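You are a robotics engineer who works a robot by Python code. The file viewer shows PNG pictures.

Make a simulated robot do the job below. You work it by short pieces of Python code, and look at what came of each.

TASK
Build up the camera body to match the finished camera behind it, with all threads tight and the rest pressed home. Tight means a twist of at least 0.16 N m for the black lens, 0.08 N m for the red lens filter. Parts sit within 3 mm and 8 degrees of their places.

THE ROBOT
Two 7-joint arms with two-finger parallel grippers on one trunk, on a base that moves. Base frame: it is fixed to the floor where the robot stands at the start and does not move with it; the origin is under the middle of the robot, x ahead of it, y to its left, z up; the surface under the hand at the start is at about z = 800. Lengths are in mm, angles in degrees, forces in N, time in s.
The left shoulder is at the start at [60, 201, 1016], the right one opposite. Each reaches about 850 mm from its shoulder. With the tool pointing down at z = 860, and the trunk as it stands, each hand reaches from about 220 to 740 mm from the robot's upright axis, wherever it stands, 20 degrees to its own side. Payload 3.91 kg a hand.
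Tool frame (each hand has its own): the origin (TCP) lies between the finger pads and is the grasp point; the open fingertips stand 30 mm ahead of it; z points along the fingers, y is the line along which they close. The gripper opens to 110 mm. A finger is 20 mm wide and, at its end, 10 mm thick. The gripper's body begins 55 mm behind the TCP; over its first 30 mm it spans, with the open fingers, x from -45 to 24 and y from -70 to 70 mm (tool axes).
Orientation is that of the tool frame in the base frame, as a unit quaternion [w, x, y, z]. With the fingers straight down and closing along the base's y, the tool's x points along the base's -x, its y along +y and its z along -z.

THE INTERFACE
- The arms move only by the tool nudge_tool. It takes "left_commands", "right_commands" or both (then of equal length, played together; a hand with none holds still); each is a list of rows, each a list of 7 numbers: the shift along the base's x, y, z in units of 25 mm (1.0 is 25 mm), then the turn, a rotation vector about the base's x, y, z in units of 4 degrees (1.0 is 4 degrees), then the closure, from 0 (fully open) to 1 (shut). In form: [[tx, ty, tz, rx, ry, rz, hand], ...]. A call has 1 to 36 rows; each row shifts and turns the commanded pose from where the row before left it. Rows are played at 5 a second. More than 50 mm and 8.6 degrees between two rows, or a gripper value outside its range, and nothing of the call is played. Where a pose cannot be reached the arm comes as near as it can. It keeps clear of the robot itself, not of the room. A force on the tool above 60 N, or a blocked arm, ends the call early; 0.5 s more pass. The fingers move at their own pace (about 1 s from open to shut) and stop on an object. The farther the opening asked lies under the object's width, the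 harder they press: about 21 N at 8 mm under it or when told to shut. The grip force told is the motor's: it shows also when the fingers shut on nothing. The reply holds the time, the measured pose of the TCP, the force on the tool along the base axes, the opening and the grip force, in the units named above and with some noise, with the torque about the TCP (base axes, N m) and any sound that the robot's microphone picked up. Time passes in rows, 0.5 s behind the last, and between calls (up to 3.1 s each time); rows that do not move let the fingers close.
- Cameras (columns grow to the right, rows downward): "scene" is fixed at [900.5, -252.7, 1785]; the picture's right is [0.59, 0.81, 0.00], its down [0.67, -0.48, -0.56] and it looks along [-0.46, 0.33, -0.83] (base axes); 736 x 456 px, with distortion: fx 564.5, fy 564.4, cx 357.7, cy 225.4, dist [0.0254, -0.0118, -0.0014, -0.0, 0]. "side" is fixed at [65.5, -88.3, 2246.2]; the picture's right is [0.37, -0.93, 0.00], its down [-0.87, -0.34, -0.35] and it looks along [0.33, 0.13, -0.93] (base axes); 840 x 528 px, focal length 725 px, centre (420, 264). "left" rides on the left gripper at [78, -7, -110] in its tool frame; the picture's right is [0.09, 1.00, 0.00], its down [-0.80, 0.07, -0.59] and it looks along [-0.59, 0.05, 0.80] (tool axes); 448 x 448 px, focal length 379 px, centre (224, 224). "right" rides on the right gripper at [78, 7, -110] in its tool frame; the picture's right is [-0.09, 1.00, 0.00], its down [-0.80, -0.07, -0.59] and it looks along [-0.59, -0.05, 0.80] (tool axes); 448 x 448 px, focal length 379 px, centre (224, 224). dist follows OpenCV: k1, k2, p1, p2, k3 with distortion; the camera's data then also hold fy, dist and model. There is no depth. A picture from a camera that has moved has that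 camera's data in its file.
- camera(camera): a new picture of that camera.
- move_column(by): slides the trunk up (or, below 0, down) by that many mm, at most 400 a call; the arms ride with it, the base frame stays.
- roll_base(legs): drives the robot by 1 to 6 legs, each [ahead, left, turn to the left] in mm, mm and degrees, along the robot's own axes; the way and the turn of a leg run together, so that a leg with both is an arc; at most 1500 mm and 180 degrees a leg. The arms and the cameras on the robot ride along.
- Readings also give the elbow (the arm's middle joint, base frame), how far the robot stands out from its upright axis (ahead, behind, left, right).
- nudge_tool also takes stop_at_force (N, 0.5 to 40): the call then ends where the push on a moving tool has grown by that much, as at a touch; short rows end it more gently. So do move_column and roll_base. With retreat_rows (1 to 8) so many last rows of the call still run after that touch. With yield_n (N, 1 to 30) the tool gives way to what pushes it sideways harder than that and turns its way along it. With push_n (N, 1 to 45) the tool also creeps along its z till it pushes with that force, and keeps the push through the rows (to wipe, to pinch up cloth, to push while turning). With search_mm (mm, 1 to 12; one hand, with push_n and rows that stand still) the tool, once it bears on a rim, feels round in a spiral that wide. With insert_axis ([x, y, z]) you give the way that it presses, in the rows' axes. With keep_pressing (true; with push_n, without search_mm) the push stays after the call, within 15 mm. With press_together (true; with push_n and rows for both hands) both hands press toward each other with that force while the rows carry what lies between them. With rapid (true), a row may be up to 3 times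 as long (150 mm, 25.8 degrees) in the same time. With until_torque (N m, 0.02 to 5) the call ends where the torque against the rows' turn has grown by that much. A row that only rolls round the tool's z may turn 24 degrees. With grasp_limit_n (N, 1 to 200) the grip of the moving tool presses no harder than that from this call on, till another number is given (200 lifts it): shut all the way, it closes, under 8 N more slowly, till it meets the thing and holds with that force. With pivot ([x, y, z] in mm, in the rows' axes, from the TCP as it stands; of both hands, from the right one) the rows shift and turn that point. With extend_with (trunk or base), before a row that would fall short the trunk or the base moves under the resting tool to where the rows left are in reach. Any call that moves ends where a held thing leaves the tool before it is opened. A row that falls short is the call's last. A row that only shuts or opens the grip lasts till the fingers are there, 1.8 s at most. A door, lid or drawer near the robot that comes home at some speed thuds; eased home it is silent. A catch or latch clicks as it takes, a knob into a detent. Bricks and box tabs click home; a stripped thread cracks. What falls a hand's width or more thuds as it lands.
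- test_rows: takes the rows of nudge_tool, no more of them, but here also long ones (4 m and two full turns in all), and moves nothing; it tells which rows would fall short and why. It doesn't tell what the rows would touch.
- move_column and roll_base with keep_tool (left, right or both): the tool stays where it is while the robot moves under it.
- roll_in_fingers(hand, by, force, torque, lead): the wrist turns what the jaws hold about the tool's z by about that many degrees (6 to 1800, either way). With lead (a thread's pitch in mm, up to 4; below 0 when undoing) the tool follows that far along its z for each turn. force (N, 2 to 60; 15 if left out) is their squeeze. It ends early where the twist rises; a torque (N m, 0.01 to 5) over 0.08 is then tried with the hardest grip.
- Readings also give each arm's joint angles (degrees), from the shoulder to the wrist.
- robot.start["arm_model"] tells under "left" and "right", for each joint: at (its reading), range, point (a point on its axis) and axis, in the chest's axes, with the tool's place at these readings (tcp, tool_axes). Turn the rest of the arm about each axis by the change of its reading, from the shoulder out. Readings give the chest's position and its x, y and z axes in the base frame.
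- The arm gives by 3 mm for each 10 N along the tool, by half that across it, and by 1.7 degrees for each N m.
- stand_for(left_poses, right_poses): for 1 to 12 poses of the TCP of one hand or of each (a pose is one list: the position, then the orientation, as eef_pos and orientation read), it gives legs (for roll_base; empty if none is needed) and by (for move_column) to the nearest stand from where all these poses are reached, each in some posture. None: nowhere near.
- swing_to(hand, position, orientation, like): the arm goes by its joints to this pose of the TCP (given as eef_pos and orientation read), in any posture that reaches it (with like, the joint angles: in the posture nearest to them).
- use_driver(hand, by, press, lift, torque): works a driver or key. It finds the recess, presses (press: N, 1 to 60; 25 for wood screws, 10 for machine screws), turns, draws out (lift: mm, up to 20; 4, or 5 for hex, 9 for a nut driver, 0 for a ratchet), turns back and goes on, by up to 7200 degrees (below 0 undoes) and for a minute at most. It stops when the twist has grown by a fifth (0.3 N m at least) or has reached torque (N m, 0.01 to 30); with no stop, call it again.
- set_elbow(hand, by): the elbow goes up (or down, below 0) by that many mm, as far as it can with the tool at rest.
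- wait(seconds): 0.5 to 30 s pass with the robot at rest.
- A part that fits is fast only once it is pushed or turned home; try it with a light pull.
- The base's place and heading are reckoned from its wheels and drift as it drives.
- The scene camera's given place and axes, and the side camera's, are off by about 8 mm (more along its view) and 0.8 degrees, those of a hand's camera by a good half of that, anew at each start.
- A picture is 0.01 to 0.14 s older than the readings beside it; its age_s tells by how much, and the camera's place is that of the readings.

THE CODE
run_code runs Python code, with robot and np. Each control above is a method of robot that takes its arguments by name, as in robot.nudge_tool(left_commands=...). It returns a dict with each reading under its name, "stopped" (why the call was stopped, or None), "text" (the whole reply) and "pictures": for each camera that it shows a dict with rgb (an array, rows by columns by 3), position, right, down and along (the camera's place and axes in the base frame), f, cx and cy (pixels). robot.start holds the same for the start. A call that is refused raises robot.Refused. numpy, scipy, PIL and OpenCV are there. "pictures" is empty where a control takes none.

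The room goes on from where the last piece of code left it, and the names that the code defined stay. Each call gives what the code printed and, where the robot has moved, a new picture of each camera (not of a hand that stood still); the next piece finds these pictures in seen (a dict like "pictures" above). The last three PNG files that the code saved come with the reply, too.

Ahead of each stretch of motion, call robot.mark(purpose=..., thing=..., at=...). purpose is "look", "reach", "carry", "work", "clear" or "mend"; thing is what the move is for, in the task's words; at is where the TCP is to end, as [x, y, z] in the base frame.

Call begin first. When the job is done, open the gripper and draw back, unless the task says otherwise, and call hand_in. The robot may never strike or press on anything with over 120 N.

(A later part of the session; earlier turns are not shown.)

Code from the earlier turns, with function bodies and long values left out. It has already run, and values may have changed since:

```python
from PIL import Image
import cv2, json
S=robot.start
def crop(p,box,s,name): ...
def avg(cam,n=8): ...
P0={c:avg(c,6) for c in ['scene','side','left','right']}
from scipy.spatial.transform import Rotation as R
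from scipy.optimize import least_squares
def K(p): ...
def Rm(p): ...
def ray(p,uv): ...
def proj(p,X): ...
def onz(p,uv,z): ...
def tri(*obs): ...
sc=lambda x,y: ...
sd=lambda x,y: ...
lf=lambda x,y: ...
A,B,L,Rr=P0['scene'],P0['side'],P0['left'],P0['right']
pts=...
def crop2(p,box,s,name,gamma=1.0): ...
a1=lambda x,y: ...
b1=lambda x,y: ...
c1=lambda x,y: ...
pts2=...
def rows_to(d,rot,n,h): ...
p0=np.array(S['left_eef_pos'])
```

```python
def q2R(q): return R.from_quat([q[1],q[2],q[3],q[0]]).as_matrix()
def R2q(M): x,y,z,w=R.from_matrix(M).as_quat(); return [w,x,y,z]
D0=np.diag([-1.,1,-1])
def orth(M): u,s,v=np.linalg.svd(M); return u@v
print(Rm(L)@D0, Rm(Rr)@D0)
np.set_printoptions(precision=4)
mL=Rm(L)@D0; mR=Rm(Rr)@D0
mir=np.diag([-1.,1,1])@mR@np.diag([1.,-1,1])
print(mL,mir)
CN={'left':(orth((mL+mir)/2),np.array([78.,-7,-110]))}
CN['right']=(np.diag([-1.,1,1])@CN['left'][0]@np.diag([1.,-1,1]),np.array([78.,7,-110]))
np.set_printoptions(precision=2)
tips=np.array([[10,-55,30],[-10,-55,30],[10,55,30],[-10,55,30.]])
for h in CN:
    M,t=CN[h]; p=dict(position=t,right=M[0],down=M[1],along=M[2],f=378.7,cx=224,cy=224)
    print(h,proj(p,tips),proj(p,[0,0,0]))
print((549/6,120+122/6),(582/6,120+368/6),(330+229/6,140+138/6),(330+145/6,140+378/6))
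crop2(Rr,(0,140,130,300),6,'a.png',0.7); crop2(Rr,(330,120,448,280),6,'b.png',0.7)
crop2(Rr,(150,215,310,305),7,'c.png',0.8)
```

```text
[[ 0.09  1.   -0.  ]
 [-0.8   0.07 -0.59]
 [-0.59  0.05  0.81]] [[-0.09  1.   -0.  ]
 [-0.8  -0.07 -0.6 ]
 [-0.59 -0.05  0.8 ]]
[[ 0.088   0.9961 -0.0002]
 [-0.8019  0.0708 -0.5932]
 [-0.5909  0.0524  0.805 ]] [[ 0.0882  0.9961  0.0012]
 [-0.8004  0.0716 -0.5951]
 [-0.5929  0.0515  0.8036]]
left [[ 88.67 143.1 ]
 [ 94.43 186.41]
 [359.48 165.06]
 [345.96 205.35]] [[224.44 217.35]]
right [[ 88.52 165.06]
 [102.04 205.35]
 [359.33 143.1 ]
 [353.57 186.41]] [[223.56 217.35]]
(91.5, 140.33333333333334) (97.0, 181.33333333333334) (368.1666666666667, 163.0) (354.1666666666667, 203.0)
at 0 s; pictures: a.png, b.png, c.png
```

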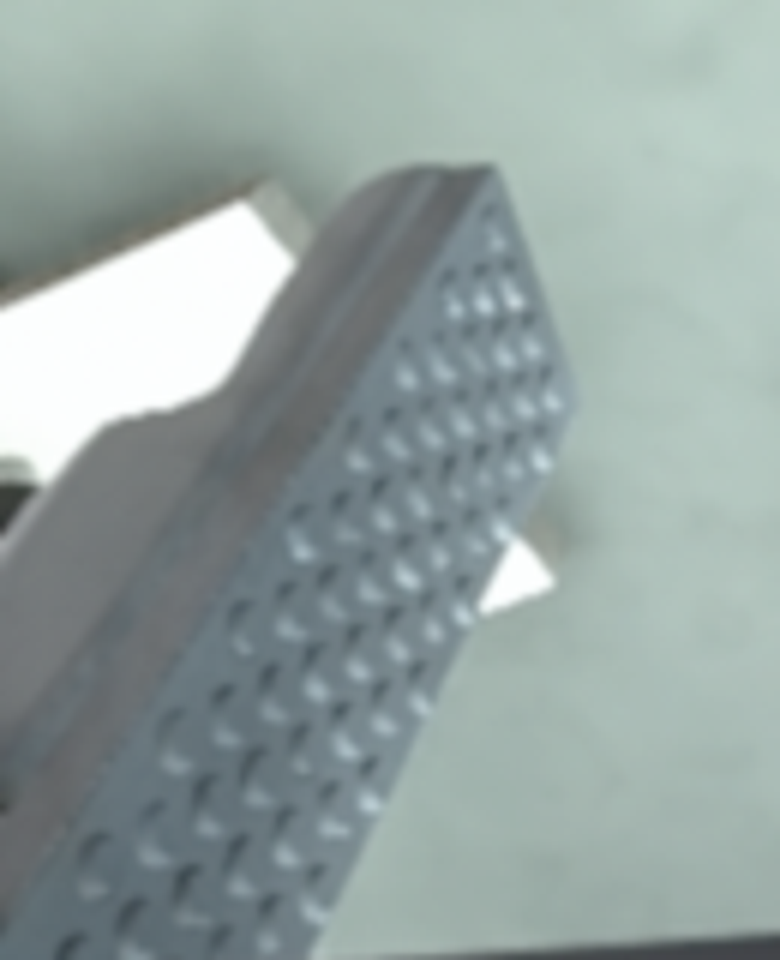

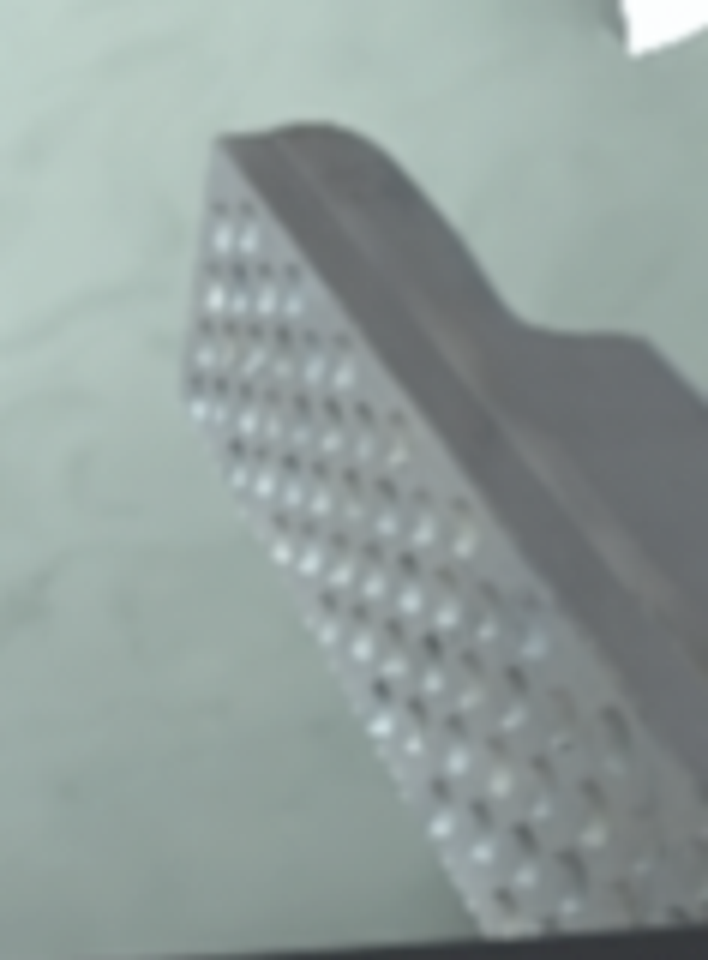

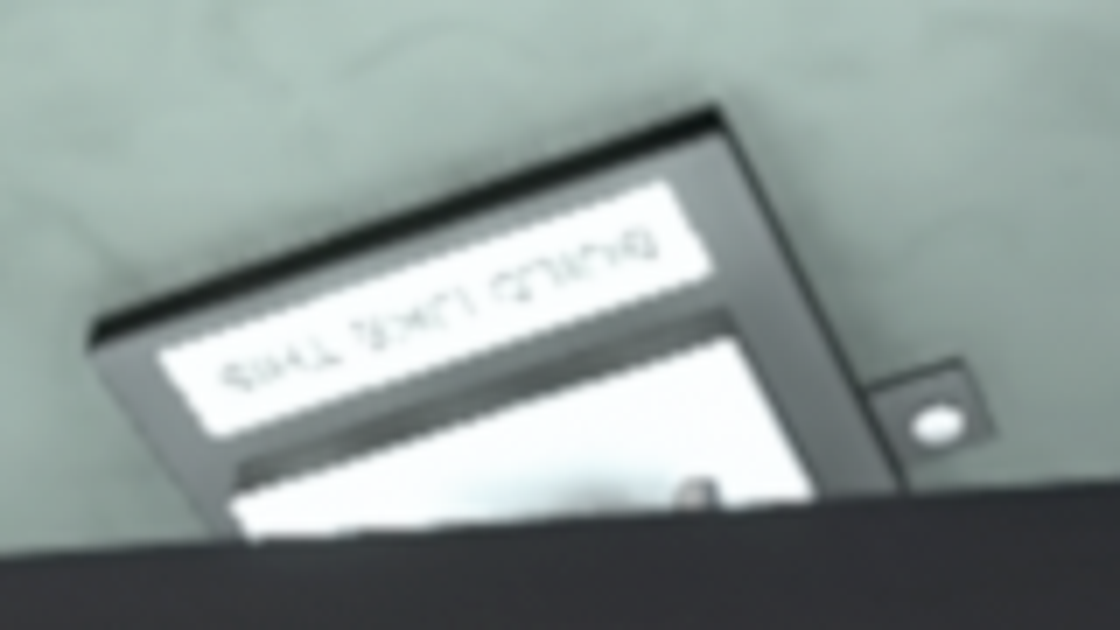

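```python
VIEWS={}; OBS=[]; TOBS=[]; ZPRI={}
def toolpose(h,p):
    M,t=CN[h]; Rt=orth(Rm(p).T@M); return Rt,np.array(p['position'])-Rt@t
def addview(name,cam,p,pose=None,sig=(0.5,0.1)):
    v=dict(cam=cam,p=p,sig=sig)
    if cam in CN: v['pose']=pose if pose is not None else toolpose(cam,p)
    VIEWS[name]=v
CAL={c:np.zeros(6) for c in ['scene','side','left','right']}; VC={}
def mk(p,M,t):
    q={k:p[k] for k in p if k in('f','fy','cx','cy','dist','rgb')}; q.update(position=t,right=M[0],down=M[1],along=M[2]); return q
def rv(v): return R.from_rotvec(np.radians(v)).as_matrix()
def toolcam(h,cal=None,p=None):
    c=(cal or CAL)[h]; M,t=CN[h]
    return mk(p or dict(f=378.7,cx=224,cy=224),rv(c[3:])@M,t+c[:3])
def camat(h,pose,p=None,cal=None):
    q=toolcam(h,cal,p); Rt,T=pose
    return mk(q,Rm(q)@Rt.T,T+Rt@q['position'])
def cam(name,cal=None,vc=None):
    cal=cal or CAL; vc=VC if vc is None else vc
    v=VIEWS[name]; c=cal[v['cam']]; p=v['p']
    if v['cam'] in CN:
        Rt,T=v['pose']; e=vc.get(name,np.zeros(6))
        return camat(v['cam'],(rv(e[3:])@Rt,T+e[:3]),p,cal)
    return mk(p,rv(c[3:])@orth(Rm(p)),np.array(p['position'])+c[:3])
def fixcam(c,p): return mk(p,rv(CAL[c][3:])@orth(Rm(p)),np.array(p['position'])+CAL[c][:3])
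PT={}
def BA(verbose=True,show=None):
    global CAL,VC,PT
    names=sorted({o[1] for o in OBS}); hv=[n for n in VIEWS if VIEWS[n]['cam'] in CN and any(o[0]==n for o in OBS)]
    cs=list(CAL)
    X0=[]
    for n in names:
        ob=[(cam(o[0]),np.array(o[2])) for o in OBS if o[1]==n]
        X0.append(PT[n] if n in PT else (tri(*ob)[0] if len(ob)>1 else onz(*ob[0],810)))
    groups=sorted({g for g in ZPRI.values() if isinstance(g,str)})
    def unpack(x):
        cal={c:x[6*i:6*i+6] for i,c in enumerate(cs)}; k=24
        vc={n:x[k+6*i:k+6*i+6] for i,n in enumerate(hv)}; k+=6*len(hv)
        pt={n:x[k+3*i:k+3*i+3] for i,n in enumerate(names)}; k+=3*len(names)
        return cal,vc,pt,x[k:]
    byv={}
    for o in OBS: byv.setdefault(o[0],[]).append(o)
    def res(x,detail=False):
        cal,vc,pt,ex=unpack(x); r=[]; det=[]
        for c in cs: r+=list(cal[c]/(np.array([3,3,3,.4,.4,.4]) if c in CN else np.array([6,6,10,.6,.6,.6])))
        for n in hv: s=VIEWS[n]['sig']; r+=list(vc[n]/np.array([s[0]]*3+[s[1]]*3))
        for vn,os_ in byv.items():
            uv=proj(cam(vn,cal,vc),[pt[o[1]] for o in os_])
            for o,u in zip(os_,uv): e=u-o[2]; r+=list(e/o[3]); det.append((vn,o[1],e))
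        for h,X,uv,s in TOBS:
            X=np.array(X,float); X=X+np.array([np.sign(X[0])*ex[0],np.sign(X[1])*ex[1],ex[2]])
            e=proj(toolcam(h,cal),X)[0]-uv; r+=list(e/s); det.append((h,'tip',e))
        r+=list(ex/np.array([.5,.7,.7]))
        for n,g in ZPRI.items():
            if n not in pt: continue
            if isinstance(g,str): r.append((pt[n][2]-np.mean([pt[m][2] for m in ZPRI if ZPRI[m]==g and m in pt]))/0.2)
            else: r.append((pt[n][2]-g[0])/g[1])
        return det if detail else np.array(r)
    x0=np.r_[np.concatenate([CAL[c] for c in cs]),np.concatenate([VC.get(n,np.zeros(6)) for n in hv]),np.concatenate(X0),0,0,0]
    s=least_squares(res,x0,loss='soft_l1',f_scale=2,max_nfev=30)
    CAL,VC,PT,ex=unpack(s.x); sd_=unpack(np.sqrt(np.diag(np.linalg.pinv(s.jac.T@s.jac))))
    if verbose:
        print('cost',s.cost,'n',len(s.fun),'ex',ex)
        for c in cs: print(c,CAL[c],sd_[0][c])
        for n in hv: print(n,VC[n])
        for n in names:
            if show is None or any(n.startswith(k) for k in show): print(n,PT[n],sd_[2][n])
        print('large:',[(a,b,e.round(1).tolist()) for a,b,e in res(s.x,True) if np.abs(e).max()>1])
addview('A','scene',A);addview('B','side',B)
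addview('L0','left',L,(D0,(np.array(S['left_eef_pos'])+toolpose('left',L)[1])/2))
addview('R0','right',Rr,(D0,(np.array(S['right_eef_pos'])+toolpose('right',Rr)[1])/2))
nm={id(A):'A',id(B):'B',id(L):'L0',id(Rr):'R0'}
for k,v in {**pts,**pts2}.items():
    for p,uv in v: OBS.append((nm[id(p)],k,np.array(uv),0.4))
rc=lambda x,y:np.array((150+x/7,215+y/7))
for k,uv in {'m_nearR':(86,352),'m_nearL':(722,130),'m_labR':(156,351),'m_labL':(667,179),'m_plR':(229,500)}.items(): OBS.append(('R0',k,rc(*uv),0.5))
OBS.append(('R0','c_farR',np.array((330+630/6,120+56/6)),0.5))
OBS.append(('R0','c_nearR',np.array((423,27.5)),0.8))
OBS.append(('R0','r_nearL',np.array((244/6,140+201/6)),0.5)); OBS[-1]=('R0','r_farL',OBS[-1][2],0.5); OBS.append(('B','r_farL',np.array(c1(570,696)),0.5))
OBS+= [('A','t_nearL',np.array((413.5,100.5)),1.),('B','t_nearL',np.array((180,401.5)),1.)]
for X,uv in zip(tips,[(91.5,140.3),(97,181.8),(368.2,163),(354.2,203)]): TOBS.append(('left',X,np.array(uv),0.7))
for X,uv in zip(tips,[(497/6,140+164/6),(581/6,140+405/6),(330+217/6,120+136/6),(330+180/6,120+392/6)]): TOBS.append(('right',X,np.array(uv),0.7))
for k in ['c_nearR','c_nearL','c_farL','c_farR','hR','hF','hL']: ZPRI[k]='plate'
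for k in ['m_nearR','m_nearL','m_labR','m_labL']: ZPRI[k]='mod'
ZPRI['t_nearL']=(800,3); ZPRI['m_tabR']=(804,3); ZPRI['r_tabL']=(804,3)
BA()
```

```text
cost 224.79901442816976 n 209 ex [-0.31  1.13 -0.52]
scene [-1.97  3.05 -0.77  0.35  0.29  0.04] [4.69 3.66 4.42 0.23 0.2  0.2 ]
side [-0.87  2.66  1.9  -0.22  0.17 -0.08] [5.23 4.86 5.48 0.21 0.2  0.16]
left [-0.55 -0.86 -0.52  0.31  0.44  0.31] [1.04 1.03 1.49 0.3  0.32 0.15]
right [-2.86  1.61  2.54 -0.43  0.69 -0.15] [0.94 0.89 1.44 0.26 0.28 0.13]
L0 [ 0.05 -0.15  0.17 -0.04 -0.02  0.02]
R0 [ 0.06 -0.2   0.35 -0.08  0.04  0.02]
blue [576.52 377.34 811.1 ] [2.   1.55 2.28]
c_farL [450.73 360.07 809.69] [1.64 1.28 2.01]
c_farR [485.1  254.1  809.67] [1.7  1.43 2.01]
c_nearL [345.18 325.63 809.6 ] [1.43 1.1  2.02]
c_nearR [380.64 220.14 809.55] [1.49 1.32 2.01]
diff [734.12 325.76 808.94] [2.33 1.89 2.75]
hF [453.41 302.82 809.72] [1.65 1.28 2.01]
hL [385.33 316.93 809.67] [1.48 1.15 2.02]
hR [407.18 250.69 809.72] [1.53 1.29 2.01]
lens [248.19 301.09 851.12] [1.59 1.52 2.69]
m_diff [725.89   8.64 913.46] [2.36 1.88 2.35]
m_labL [623.31  34.15 810.12] [2.12 1.67 1.87]
m_labR [657.84 -72.2  810.14] [2.34 1.98 1.87]
m_legR [717.54 -31.22 822.04] [2.46 2.02 2.58]
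m_nearL [612.59  45.01 810.08] [2.07 1.63 1.87]
m_nearR [657.28 -87.1  810.1 ] [2.36 2.02 1.87]
m_plR [690.33 -61.6  821.87] [2.4  1.97 2.03]
m_red [724.77   8.83 919.17] [2.35 1.88 2.36]
m_tabR [751.02 -69.07 804.02] [2.6  2.14 2.05]
mount [415.06 290.15 846.71] [1.45 1.12 1.97]
r_farL [ 495.17 -196.23  826.91] [3.61 3.72 8.08]
r_legF [ 600.21 -223.29  811.87] [2.46 2.41 2.56]
r_legL [ 531.94 -208.77  812.03] [2.31 2.33 2.53]
r_nearR [ 528.35 -301.29  812.65] [2.48 2.64 2.65]
r_tabL [ 541.82 -174.3   803.82] [2.28 2.24 2.06]
red [620.08 559.66 812.95] [2.18 2.29 3.1 ]
ring [ 562.06 -235.75  894.3 ] [2.34 2.36 2.52]
t_nearL [131.81 461.87 798.94] [2.49 2.57 2.73]
large: [('B', 'r_farL', [-1.3, 46.3]), ('R0', 'r_farL', [0.7, 4.1])]
at 0 s; pictures: none, as the robot has not moved
```

```python
OBS=[o for o in OBS if o[1]!='r_farL']; PT.pop('r_farL')
OBS+=[('R0','r_nearL',np.array((244/6,140+201/6)),0.5),('B','r_nearL',np.array(c1(570,942)),0.5)]
BA(show=['lens','mount','r_','c_','red','diff'])
from PIL import ImageDraw
def circ(c,r,n=90,Rt=np.eye(3)):
    a=np.linspace(0,2*np.pi,n,endpoint=False); return np.array(c)+np.c_[r*np.cos(a),r*np.sin(a),0*a]@Rt.T
def over(p,box,s,name,sets,gamma=0.7,dot=1):
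    im=crop2(p,box,s,name,gamma); d=ImageDraw.Draw(im)
    cols=['lime','magenta','cyan','yellow','orange','white']
    for i,X in enumerate(sets):
        for u in proj(p,X):
            x,y=(u[0]-box[0])*s,(u[1]-box[1])*s; d.ellipse((x-dot,y-dot,x+dot,y+dot),fill=cols[i%6])
    im.save(name); return im
def around(p,X,w):
    u=proj(p,X)[0]; return (int(u[0]-w),int(u[1]-w),int(u[0]-w)+2*w,int(u[1]-w)+2*w)
def hcat(ims,name):
    W=sum(i.width for i in ims);H=max(i.height for i in ims);o=Image.new('RGB',(W,H));x=0
    for i in ims:o.paste(i,(x,0));x+=i.width
    o.save(name)
l=PT['lens']
sets=[circ(l,20,40),circ([l[0],l[1],808],20,40)]
hcat([over(cam(v),around(cam(v),l-[0,0,20],20),16,'a.png',sets,0.5) for v in 'AB'],'a.png')
sets=[circ(PT['red'],22,40)]
hcat([over(cam(v),around(cam(v),PT['red'],w),480/2/w,'b.png',sets,0.7) for v,w in [('A',20),('B',20),('L0',30)]],'b.png')
sets=[circ(PT['diff'],48,60),circ(PT['diff'],25,40)]
hcat([over(cam(v),around(cam(v),PT['diff'],w),720/2/w,'c.png',sets,0.7) for v,w in [('A',36),('B',30)]],'c.png')
```

```text
cost 22.020258389041064 n 209 ex [-0.3   1.2  -0.22]
scene [ 1.98  4.97 -3.56  0.11  0.43  0.04] [4.63 3.74 4.34 0.22 0.2  0.19]
side [ 1.75  6.06  1.   -0.11  0.17 -0.05] [5.22 5.26 5.34 0.21 0.21 0.16]
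left [-0.5  -1.57 -0.52  0.29  0.22  0.26] [1.03 0.96 1.49 0.3  0.3  0.14]
right [-2.95  0.51  2.61 -0.53  0.35 -0.34] [0.94 0.81 1.45 0.26 0.25 0.13]
L0 [ 0.02  0.    0.19 -0.01 -0.02  0.02]
R0 [-0.05 -0.07 -0.13 -0.01  0.04 -0.03]
c_farL [449.88 361.18 810.76] [1.62 1.2  1.96]
c_farR [484.32 255.88 810.75] [1.67 1.32 1.96]
c_nearL [344.67 326.72 810.69] [1.42 1.03 1.97]
c_nearR [380.04 221.85 810.63] [1.47 1.22 1.96]
diff [733.08 327.49 808.39] [2.29 1.79 2.71]
lens [247.77 302.3  852.51] [1.57 1.46 2.64]
mount [414.36 291.37 847.63] [1.44 1.05 1.94]
r_legF [ 599.97 -221.07  811.18] [2.38 2.3  2.55]
r_legL [ 531.71 -206.62  811.56] [2.22 2.23 2.52]
r_nearL [ 494.38 -199.18  813.7 ] [2.35 2.47 3.21]
r_nearR [ 528.23 -299.1   812.09] [2.38 2.53 2.65]
r_tabL [ 541.53 -172.17  803.51] [2.21 2.13 2.06]
red [618.87 560.83 813.09] [2.14 2.21 3.05]
large: []
at 0 s; pictures: a.png, b.png, c.png
```

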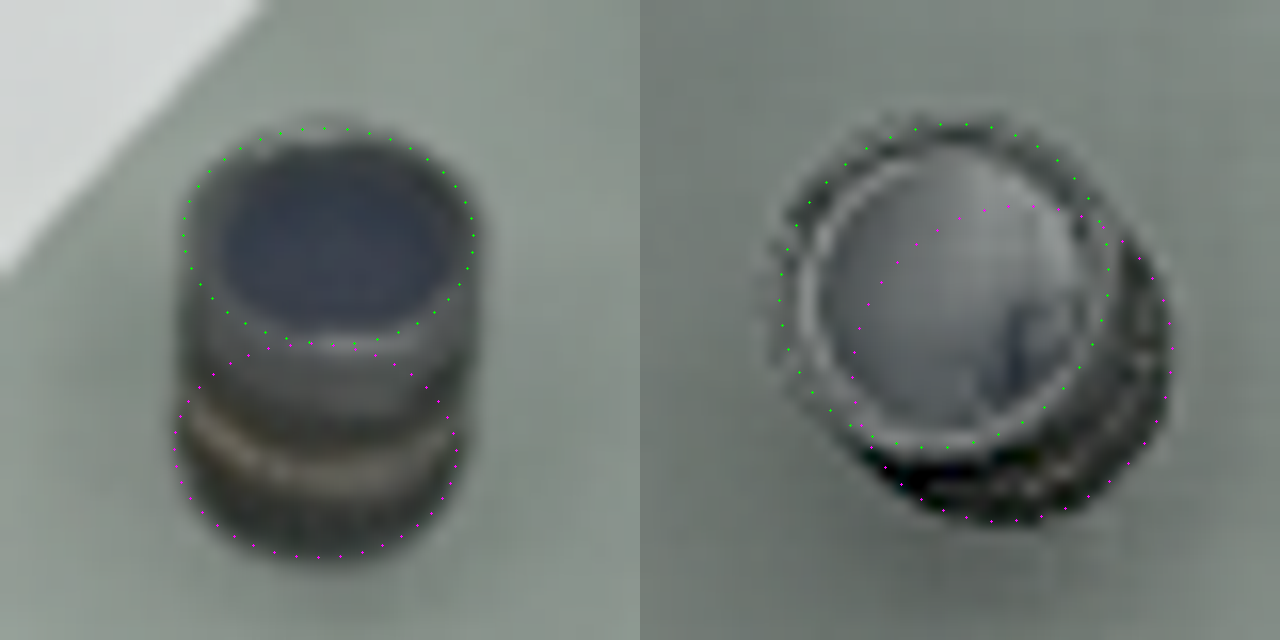

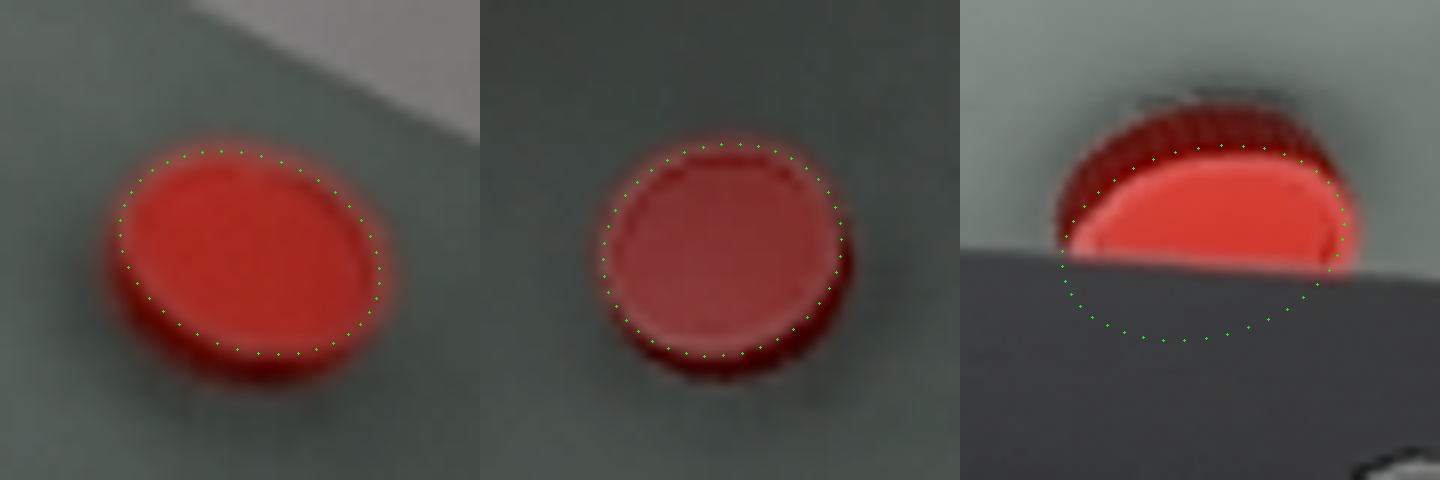

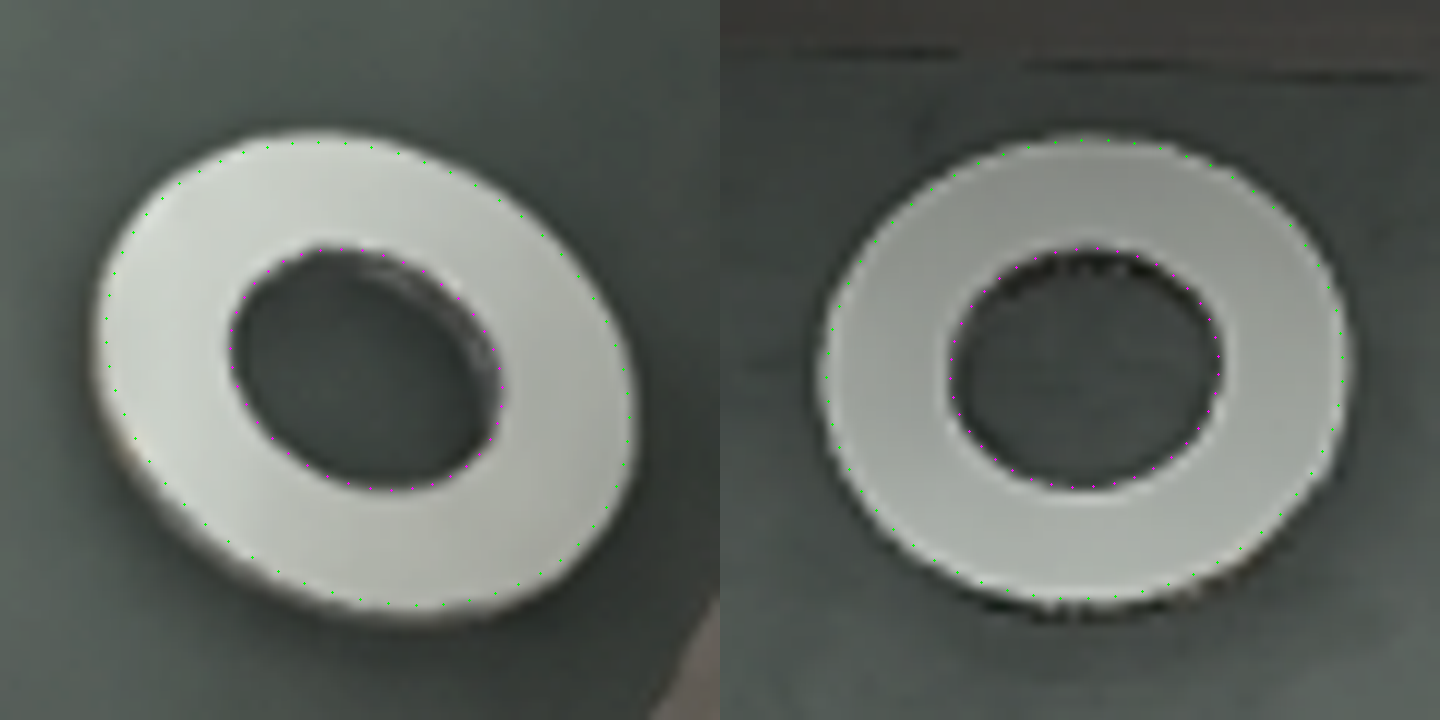

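```python
from scipy.spatial.transform import Slerp
from scipy.ndimage import gaussian_filter1d
CMD={'left':[np.array(VIEWS['L0']['pose'][1]),D0.copy(),0.],'right':[np.array(VIEWS['R0']['pose'][1]),D0.copy(),0.]}
LAST=S; LOG=[]
def Ry(yaw): return rv([0,0,yaw])@D0
def yawof(M): return np.degrees(np.arctan2(-M[1,0],-M[0,0]))
def cl(w): return float(np.clip(1-w/110,0,1))
def plan(h,wps,rot=(0,0,0),grip=None,step=30,n=None,rspan=(0,1),smooth=8,gspan=(0,0.7),rstep=7.5):
    p0,M0,g0=CMD[h]; grip=g0 if grip is None else grip
    W=np.array([p0]+[np.array(w,float) for w in wps]); s=np.r_[0,np.cumsum(np.linalg.norm(np.diff(W,axis=0),axis=1))]
    Ltot=max(s[-1],1e-6); u=np.linspace(0,Ltot,401); C=np.c_[[np.interp(u,s,W[:,i]) for i in range(3)]].T
    if len(wps)>1 and smooth:
        E=np.r_[2*C[0]-C[:0:-1],C,2*C[-1]-C[-2::-1]]; C=gaussian_filter1d(E,smooth/Ltot*400,axis=0)[400:801]
    rot=np.array(rot,float); nn=n or 2
    while True:
        t=np.linspace(0,1,nn+1); v=np.minimum(1,np.minimum(np.arange(nn)+1,nn-np.arange(nn))/2.5); e=np.r_[0,np.cumsum(v)]/v.sum()
        Pp=np.c_[[np.interp(e*Ltot,u,C[:,i]) for i in range(3)]].T
        er=np.clip((e-rspan[0])/(rspan[1]-rspan[0]),0,1)
        dp=np.diff(Pp,axis=0); dr=np.diff(er)[:,None]*rot
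        if n or nn>=36 or (np.linalg.norm(dp,axis=1).max()<=step and np.linalg.norm(dr,axis=1).max()<=rstep): break
        nn+=1
    g=g0+(grip-g0)*np.clip((e[1:]-gspan[0])/(gspan[1]-gspan[0]),0,1)
    return np.c_[dp/25,dr/4,g].tolist()
def rep(r,hs):
    print('t',r['t'],'stopped',r['stopped'])
    for h in hs:
        M=q2R(r[h+'_orientation'])
        print(' ',h,r[h+'_eef_pos'],'cmd',CMD[h][0],'yaw %.1f'%yawof(M),'z',np.degrees(M[:2,2]),'F',r[h+'_ft_force'],'T',r[h+'_ft_torque'],'w',r[h+'_gripper_width'],r[h+'_grasp_force'],'q',r[h+'_joint angles'])
    for k in r:
        if k not in S and k!='pictures': print('  ',k,':',r[k])
def go(left=None,right=None,quiet=False,**kw):
    global LAST
    a={}
    if left is not None:a['left_commands']=left
    if right is not None:a['right_commands']=right
    r=robot.nudge_tool(**a,**kw); LAST=r; LOG.append(r); hs=[]
    for h,rows in (('left',left),('right',right)):
        if rows is None: continue
        hs.append(h)
        for row in rows:
            CMD[h][0]=CMD[h][0]+np.array(row[:3])*25; CMD[h][1]=rv(np.array(row[3:6])*4)@CMD[h][1]; CMD[h][2]=row[6]
    if not quiet: rep(r,hs)
    return r
robot.mark(purpose='reach',thing='black lens',at=[248,302,855])
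r=go(left=plan('left',[(252,305,935),(248,302,905)],(0,0,70),cl(80)))
print(r['text'])
```

```text
t 3.3 stopped None
  left [244.1, 302.1, 906.9] cmd [248. 302. 905.] yaw 69.9 z [-0.07  0.09] F [0.0, -0.6, -0.3] T [-0.01, -0.02, 0.03] w 81.4 0.1 q [19.2, -5.9, 0.8, 138.7, -27.8, 44.1, 71.1]
   left joints allow a turn about the tool's z of : [240.0, -100.0]
t: 3.3
left_eef_pos: [244.1, 302.1, 906.9]
left_orientation: [0.0, -0.573, 0.82, 0.001]
left_ft_force: [0.0, -0.6, -0.3]
left_ft_torque: [-0.01, -0.02, 0.03]
left_gripper_width: 81.4
left_grasp_force: 0.1
left_joint angles: [19.2, -5.9, 0.8, 138.7, -27.8, 44.1, 71.1]
left_elbow: [26.4, 306.8, 1337.4]
right_eef_pos: [376.7, 31.1, 1106.2]
right_orientation: [-0.001, 0.0, 1.0, 0.0]
right_ft_force: [-1.0, 0.0, 0.7]
right_ft_torque: [0.02, 0.01, 0.0]
right_gripper_width: 110.0
right_grasp_force: 0.0
right_joint angles: [-33.3, 28.0, 17.7, 82.2, -20.9, 87.2, 54.2]
right_elbow: [192.6, -223.3, 1327.5]
left joints allow a turn about the tool's z of: [240.0, -100.0]
trunk travel left (down, up): [-460.0, 130.0]
robot x, y, heading: [1.3, -0.8, 0.4]
stands out: [429.0, 287.0, 376.0, 297.0]
chest position: [1.4, 0.7, 1016.4]
chest axes: [[1.0, 0.0, -0.0011], [0.0, 1.0, -0.0007], [0.0011, 0.0007, 1.0]]
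at 3 s; pictures: scene, left, side
```

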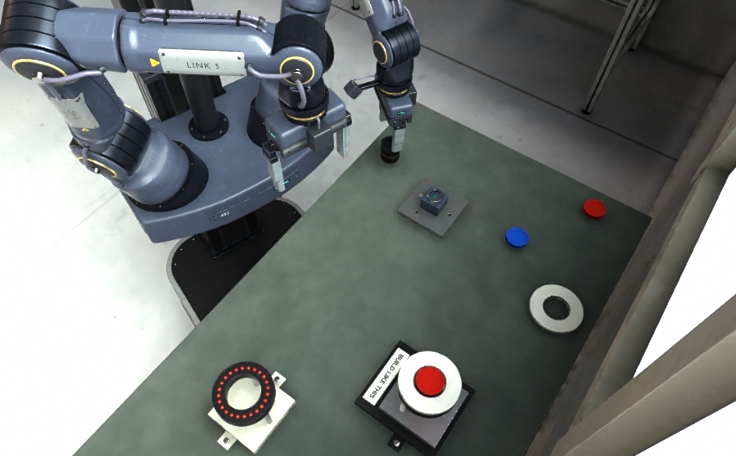

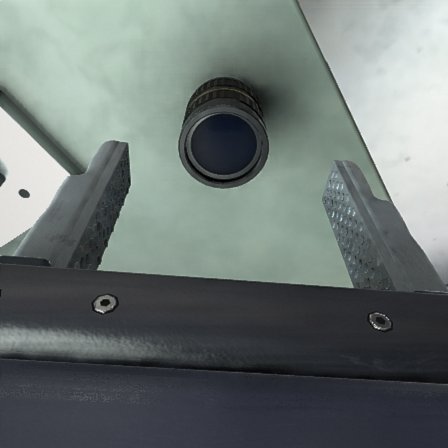

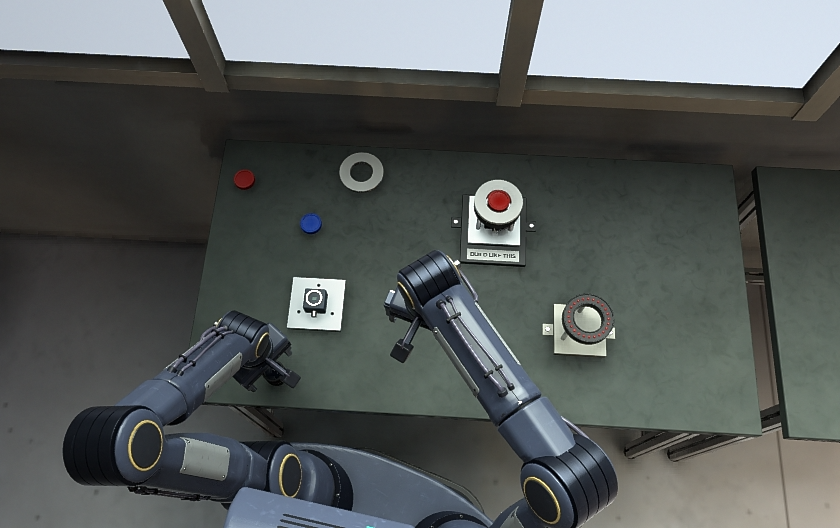

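```python
p1=seen['left']; print(toolpose('left',p1)[1], toolpose('left',r['pictures']['left'])[1] if 'left' in r['pictures'] else r['pictures'].keys())
L1=avg('left',4); print(toolpose('left',L1)[1])
crop2(L1,(160,65,290,200),8,'a.png',0.55)
crop2(L1,(0,70,150,260),6,'b.png',0.8)
crop2(L1,(300,140,400,240),8,'c.png',0.8)
```

```text
[244.78 301.62 905.92] dict_keys([])
[244.78 301.62 905.92]
at 3 s; pictures: a.png, b.png, c.png
```

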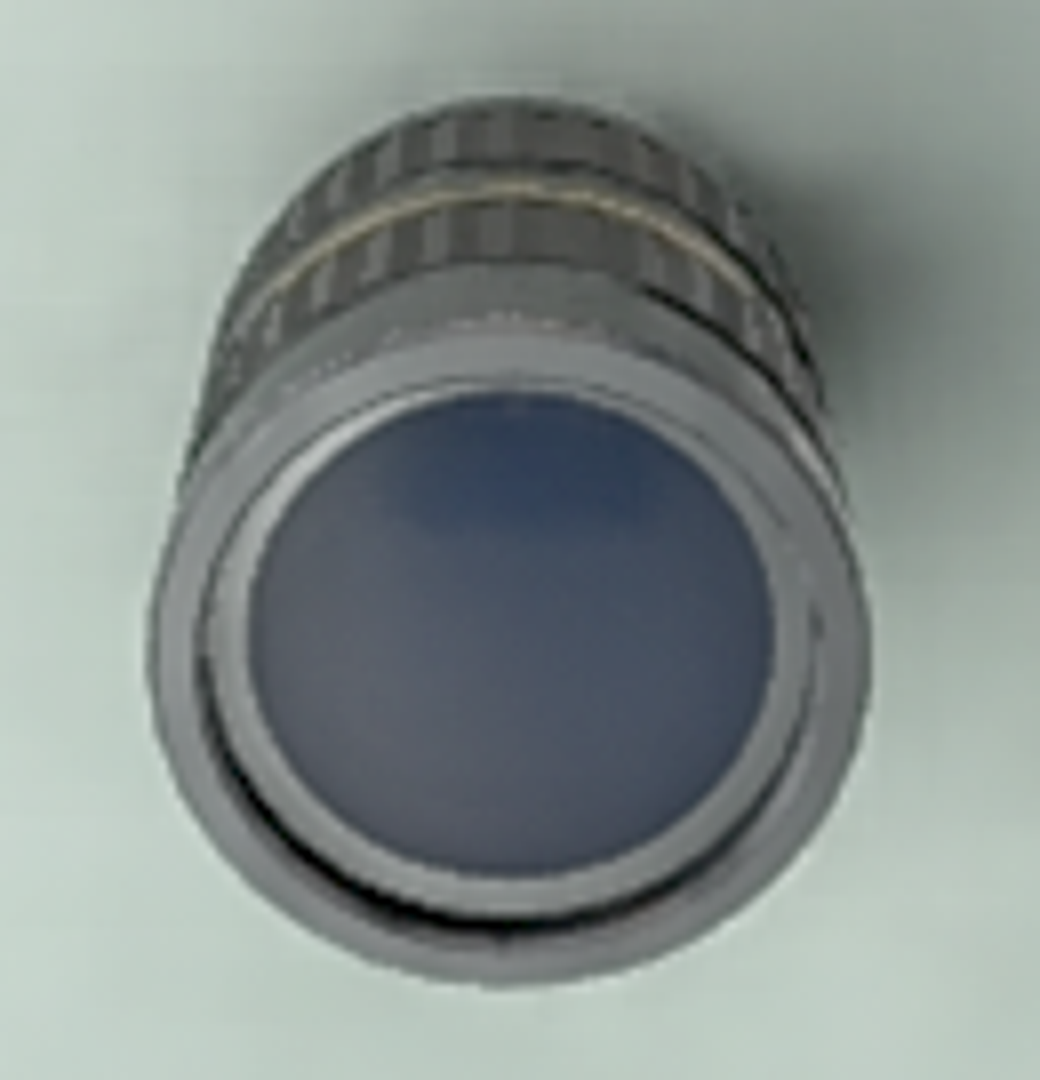

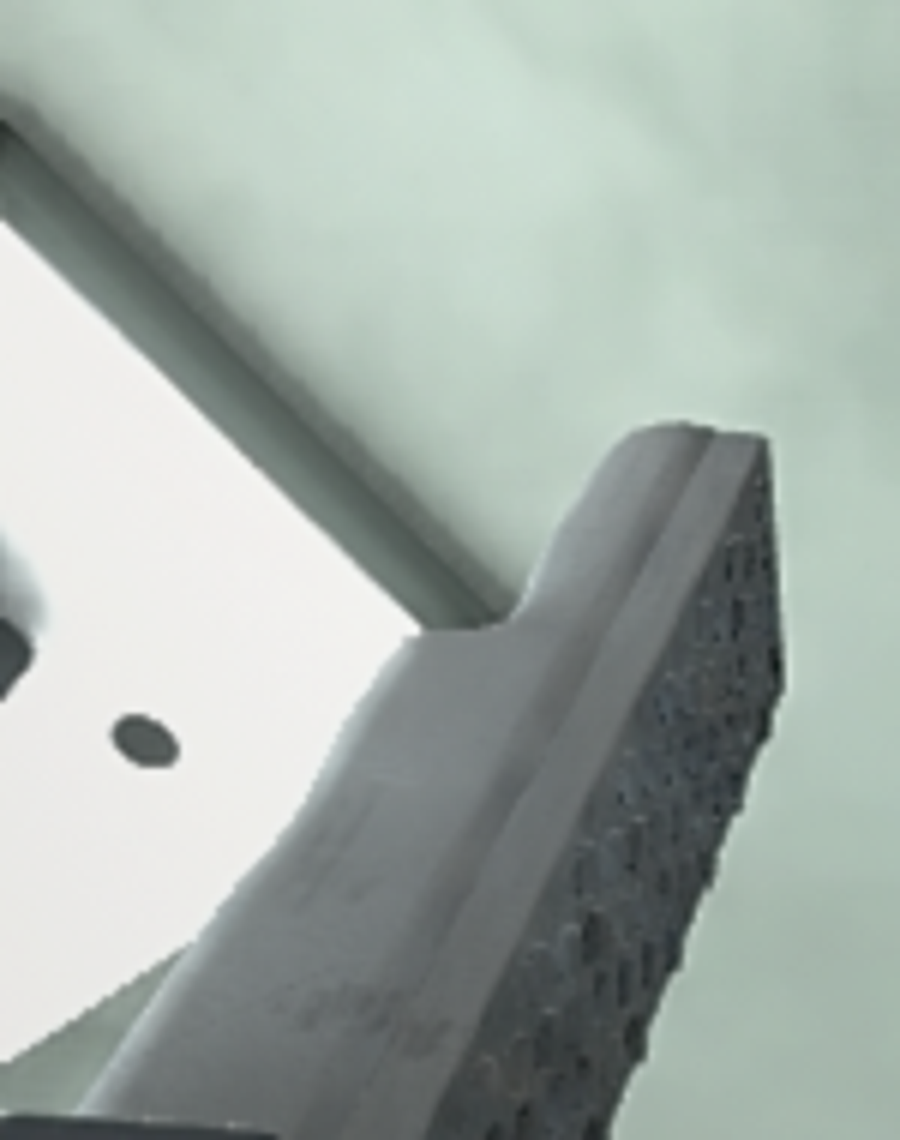

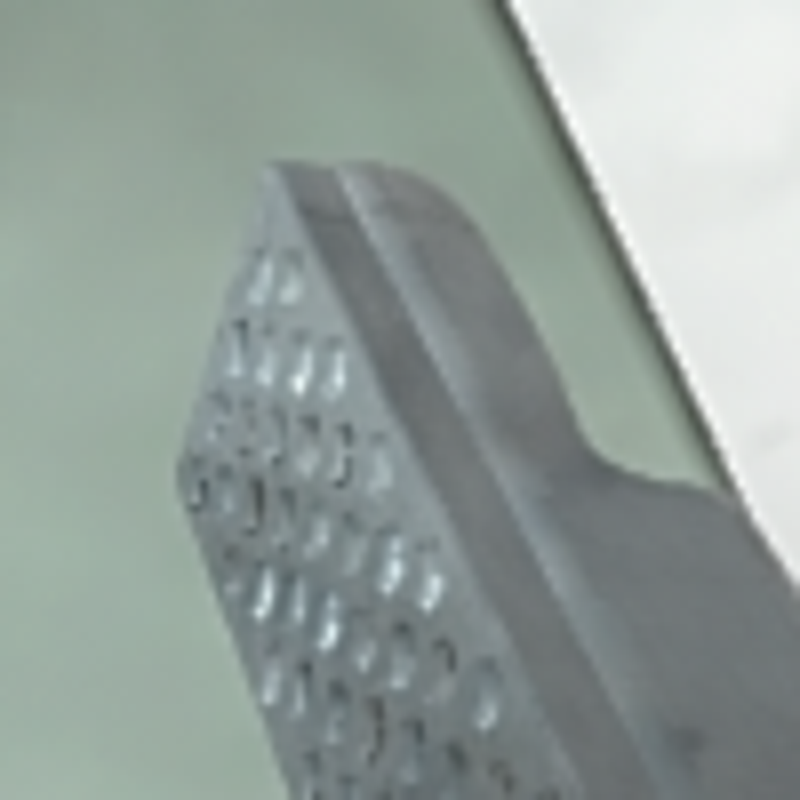

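```python
from scipy.ndimage import map_coordinates
def meanpose(h,r,p):
    Rt,T=toolpose(h,p); return orth(Rt+q2R(r[h+'_orientation'])),(T+np.array(r[h+'_eef_pos']))/2
def fitcirc(p,uvs,z):
    X=onz(p,uvs,z); Aa=np.c_[2*X[:,0],2*X[:,1],np.ones(len(X))]; s=np.linalg.lstsq(Aa,(X[:,:2]**2).sum(1),rcond=None)[0]
    f=least_squares(lambda v:np.hypot(X[:,0]-v[0],X[:,1]-v[1])-v[2],[s[0],s[1],np.sqrt(s[2]+s[0]**2+s[1]**2)],loss='soft_l1',f_scale=0.2)
    return np.array([f.x[0],f.x[1],z]),f.x[2],np.median(np.abs(f.fun))
def edges(p,c,r,dr=2,sign=0,n=120,mask=None,chan=None):
    g=p['rgb'].astype(float); g=g.mean(2) if chan is None else g@np.array(chan,float)
    out=[]; rs=np.linspace(r-dr,r+dr,61)
    for a in np.linspace(0,2*np.pi,n,endpoint=False):
        uv=proj(p,np.array(c)+np.c_[rs*np.cos(a),rs*np.sin(a),0*rs])
        if mask is not None and not mask(uv[30],np.degrees(a)): continue
        if uv.min()<1 or uv[:,0].max()>g.shape[1]-1 or uv[:,1].max()>g.shape[0]-1: continue
        pxs=np.linalg.norm(uv[-1]-uv[0])/60
        v=map_coordinates(g,[uv[:,1]-.5,uv[:,0]-.5],order=1); d=gaussian_filter1d(v,0.6/pxs,order=1,mode='nearest')
        d=np.abs(d) if sign==0 else d*sign
        out.append(uv[np.argmax(d)])
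    return np.array(out)
addview('L1','left',L1,meanpose('left',r,L1))
OBS.append(('L1','hL',np.array((145/6,70+741/6)),0.4))
for X,uv in zip(tips*[1,80.5/110,1],[(768/6,70+437/6),(785/6,70+692/6),(300+267/8,140+160/8),(300+173/8,140+485/8)]): TOBS.append(('left',X,np.array(uv),0.8))
c=cam('L1'); c0=onz(c,(160+508/8,65+645/8),852)
e=edges(c,c0,21,2,1,mask=lambda u,a:u[1]>128)
for z in (848,850,852,854): print(fitcirc(c,e,z))
cc,rr,_=fitcirc(c,e,851); OBS.append(('L1','lens',proj(c,cc)[0],0.4))
BA(show=['lens','mount','h'])
c=cam('L1'); l=PT['lens']; cc,rr,_=fitcirc(c,e,l[2]); print(cc,rr)
over(c,(160,65,290,200),8,'a.png',[circ(cc,rr),circ([cc[0],cc[1],810],rr)],0.55,2)
print(VIEWS['L1']['pose'][1]+VC['L1'][:3])
```

```text
(array([247.34, 301.83, 848.  ]), np.float64(21.87026454224088), np.float64(0.8943143004800973))
(array([247.09, 300.93, 850.  ]), np.float64(21.611487456301084), np.float64(0.8831904362132299))
(array([246.84, 300.03, 852.  ]), np.float64(21.35270956587414), np.float64(0.8720695422512605))
(array([246.59, 299.14, 854.  ]), np.float64(21.093930878949486), np.float64(0.8609518105031739))
cost 26.770597899269944 n 227 ex [-0.23  1.36 -0.2 ]
scene [ 0.92  4.7  -2.53  0.2   0.43  0.21] [4.54 3.62 4.17 0.22 0.2  0.18]
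side [ 0.29  3.52  1.13 -0.19  0.22  0.08] [5.1  4.86 4.97 0.2  0.19 0.15]
left [-0.71 -1.33 -0.81  0.16  0.28  0.23] [0.93 0.83 1.07 0.24 0.27 0.12]
right [-2.64  0.66  2.33 -0.49  0.38 -0.27] [0.83 0.68 1.03 0.22 0.21 0.12]
L0 [ 0.07 -0.13  0.3  -0.04 -0.03  0.04]
R0 [-0.04 -0.1  -0.18 -0.03  0.04 -0.  ]
L1 [-0.04  0.18 -0.05 -0.01  0.04 -0.03]
hF [452.14 303.68 810.8 ] [1.08 0.98 1.71]
hL [384.33 317.83 810.81] [0.84 0.86 1.7 ]
hR [406.12 251.66 810.78] [0.94 0.9  1.71]
lens [246.85 300.72 850.85] [0.59 1.15 2.46]
mount [414.08 290.9  847.45] [0.92 0.83 1.7 ]
large: []
[246.82 300.59 850.85] 21.50952520039394
[244.4  302.04 906.36]
at 3 s; pictures: a.png
```

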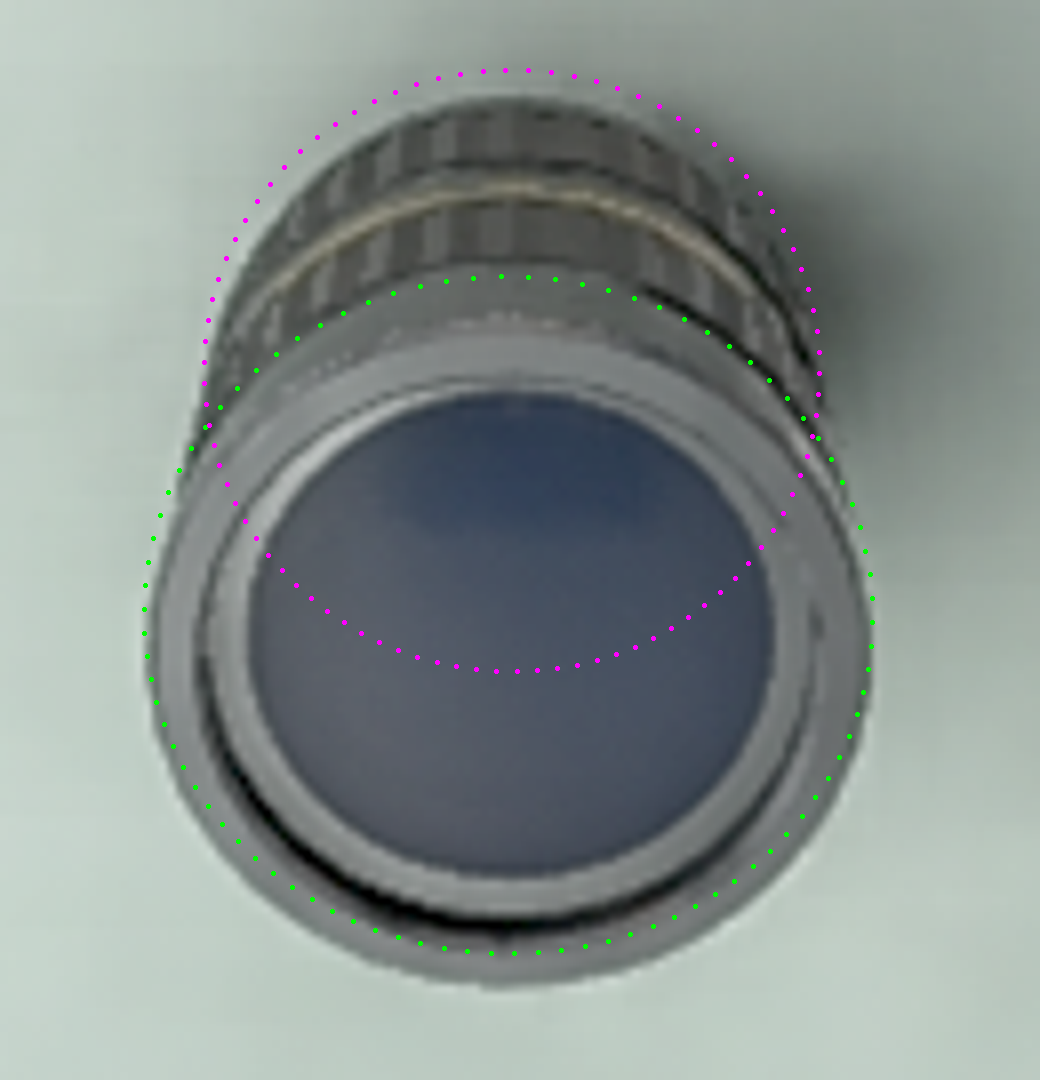

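```python
def cp(box,s,pts): return np.array(pts,float)/s+box[:2]
cc,rr,_=fitcirc(c,cp((160,65),8,[(146,660),(510,989),(873,660),(270,900),(770,885)]),851)
e=edges(c,cc,rr,0.9,1,mask=lambda u,a:u[1]>135); cc,rr,er=fitcirc(c,e,851); print(cc,rr,er)
OBS[-1]=('L1','lens',proj(c,cc)[0],0.4)
BA(show=['lens','mount','h'])
c=cam('L1'); l=PT['lens']; cc,rr,_=fitcirc(c,e,l[2]); print(cc,rr); eL1=e
over(c,(160,65,290,200),8,'a.png',[circ(cc,rr),circ([cc[0],cc[1],810],rr)],0.55,2)
print(VIEWS['L1']['pose'][1]+VC['L1'][:3])
```

```text
[247.38 302.84 851.  ] 21.615609806599508 0.03365922998202109
cost 23.51947982735329 n 227 ex [-0.21  1.48 -0.14]
scene [ 1.77  4.69 -2.75  0.12  0.43  0.07] [4.55 3.64 4.16 0.21 0.2  0.18]
side [ 1.19  5.51  1.86 -0.12  0.18 -0.03] [5.12 5.07 4.97 0.2  0.2  0.14]
left [-0.27 -1.51 -0.89  0.27  0.23  0.25] [0.94 0.82 1.06 0.24 0.26 0.12]
right [-2.55  0.63  2.06 -0.52  0.37 -0.32] [0.84 0.68 1.02 0.22 0.21 0.12]
L0 [ 0.04 -0.05  0.23 -0.02 -0.02  0.02]
R0 [-0.03 -0.08 -0.15 -0.02  0.04 -0.03]
L1 [-0.03  0.07 -0.04  0.    0.01 -0.  ]
hF [452.26 304.02 811.17] [1.08 0.97 1.69]
hL [384.43 318.01 811.15] [0.84 0.85 1.69]
hR [406.2  252.06 811.16] [0.94 0.89 1.69]
lens [247.24 302.06 852.48] [0.58 1.1  2.28]
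mount [414.1  291.26 847.98] [0.91 0.82 1.68]
large: []
[247.24 302.07 852.48] 21.456236173360487
[244.41 301.93 906.37]
at 3 s; pictures: a.png
```

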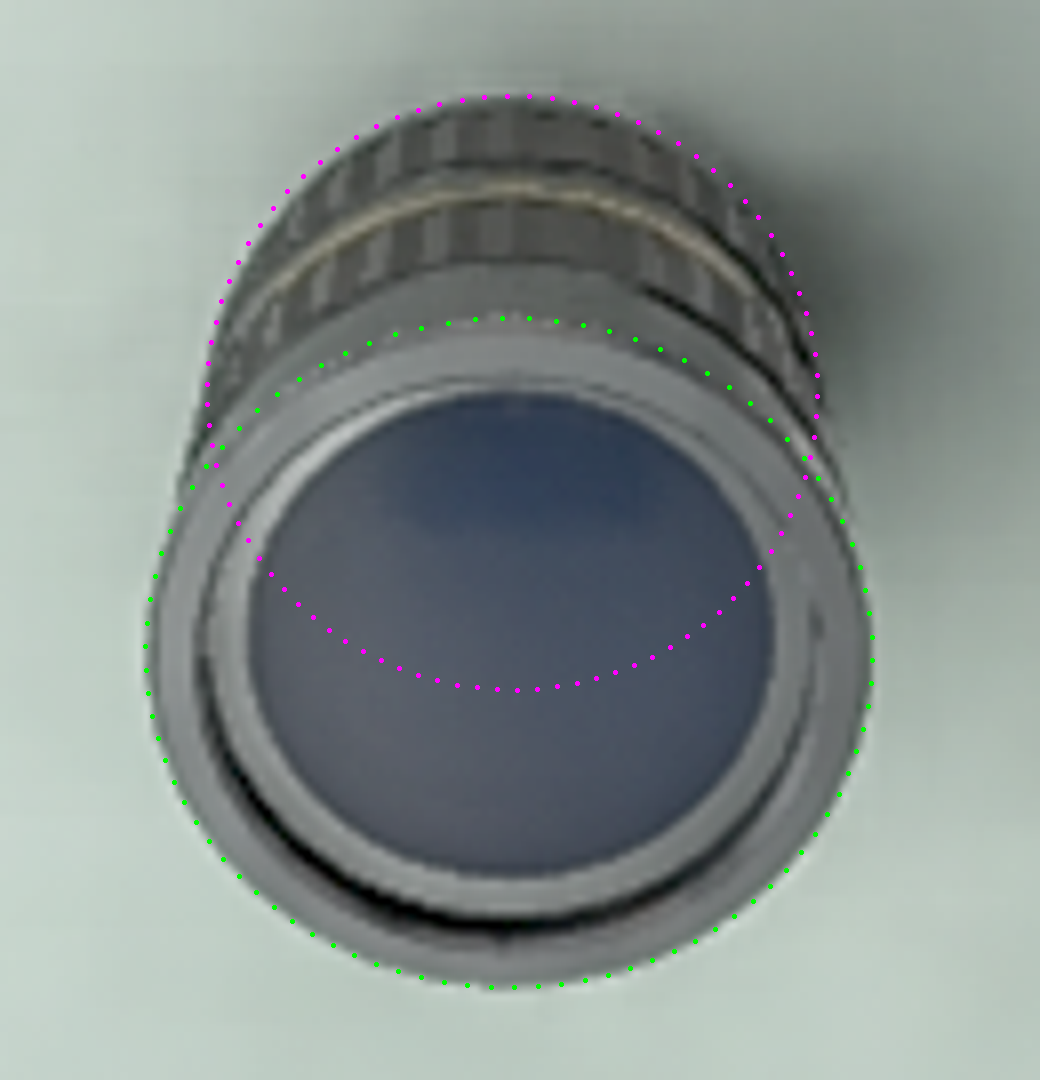

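```python
CMD['left'][0]=np.array([244.6,301.9,906.3])
r=go(left=plan('left',[(247.2,302.2,851)],grip=cl(58),step=18,gspan=(0.2,1)))
L2=avg('left',3); print(toolpose('left',L2)[1])
crop2(L2,(130,100,320,290),6,'a.png',0.55)
```

```text
t 4.8 stopped None
  left [248.1, 301.6, 851.6] cmd [247.2 302.2 851. ] yaw 70.0 z [-0.28 -0.2 ] F [-0.6, 0.5, 1.0] T [-0.02, -0.04, 0.0] w 58.4 0.2 q [21.4, 6.2, -1.8, 141.1, -38.0, 30.4, 79.4]
   left joints allow a turn about the tool's z of : [260.0, -90.0]
[249.37 301.68 851.01]
at 5 s; pictures: scene, left, side, a.png
```

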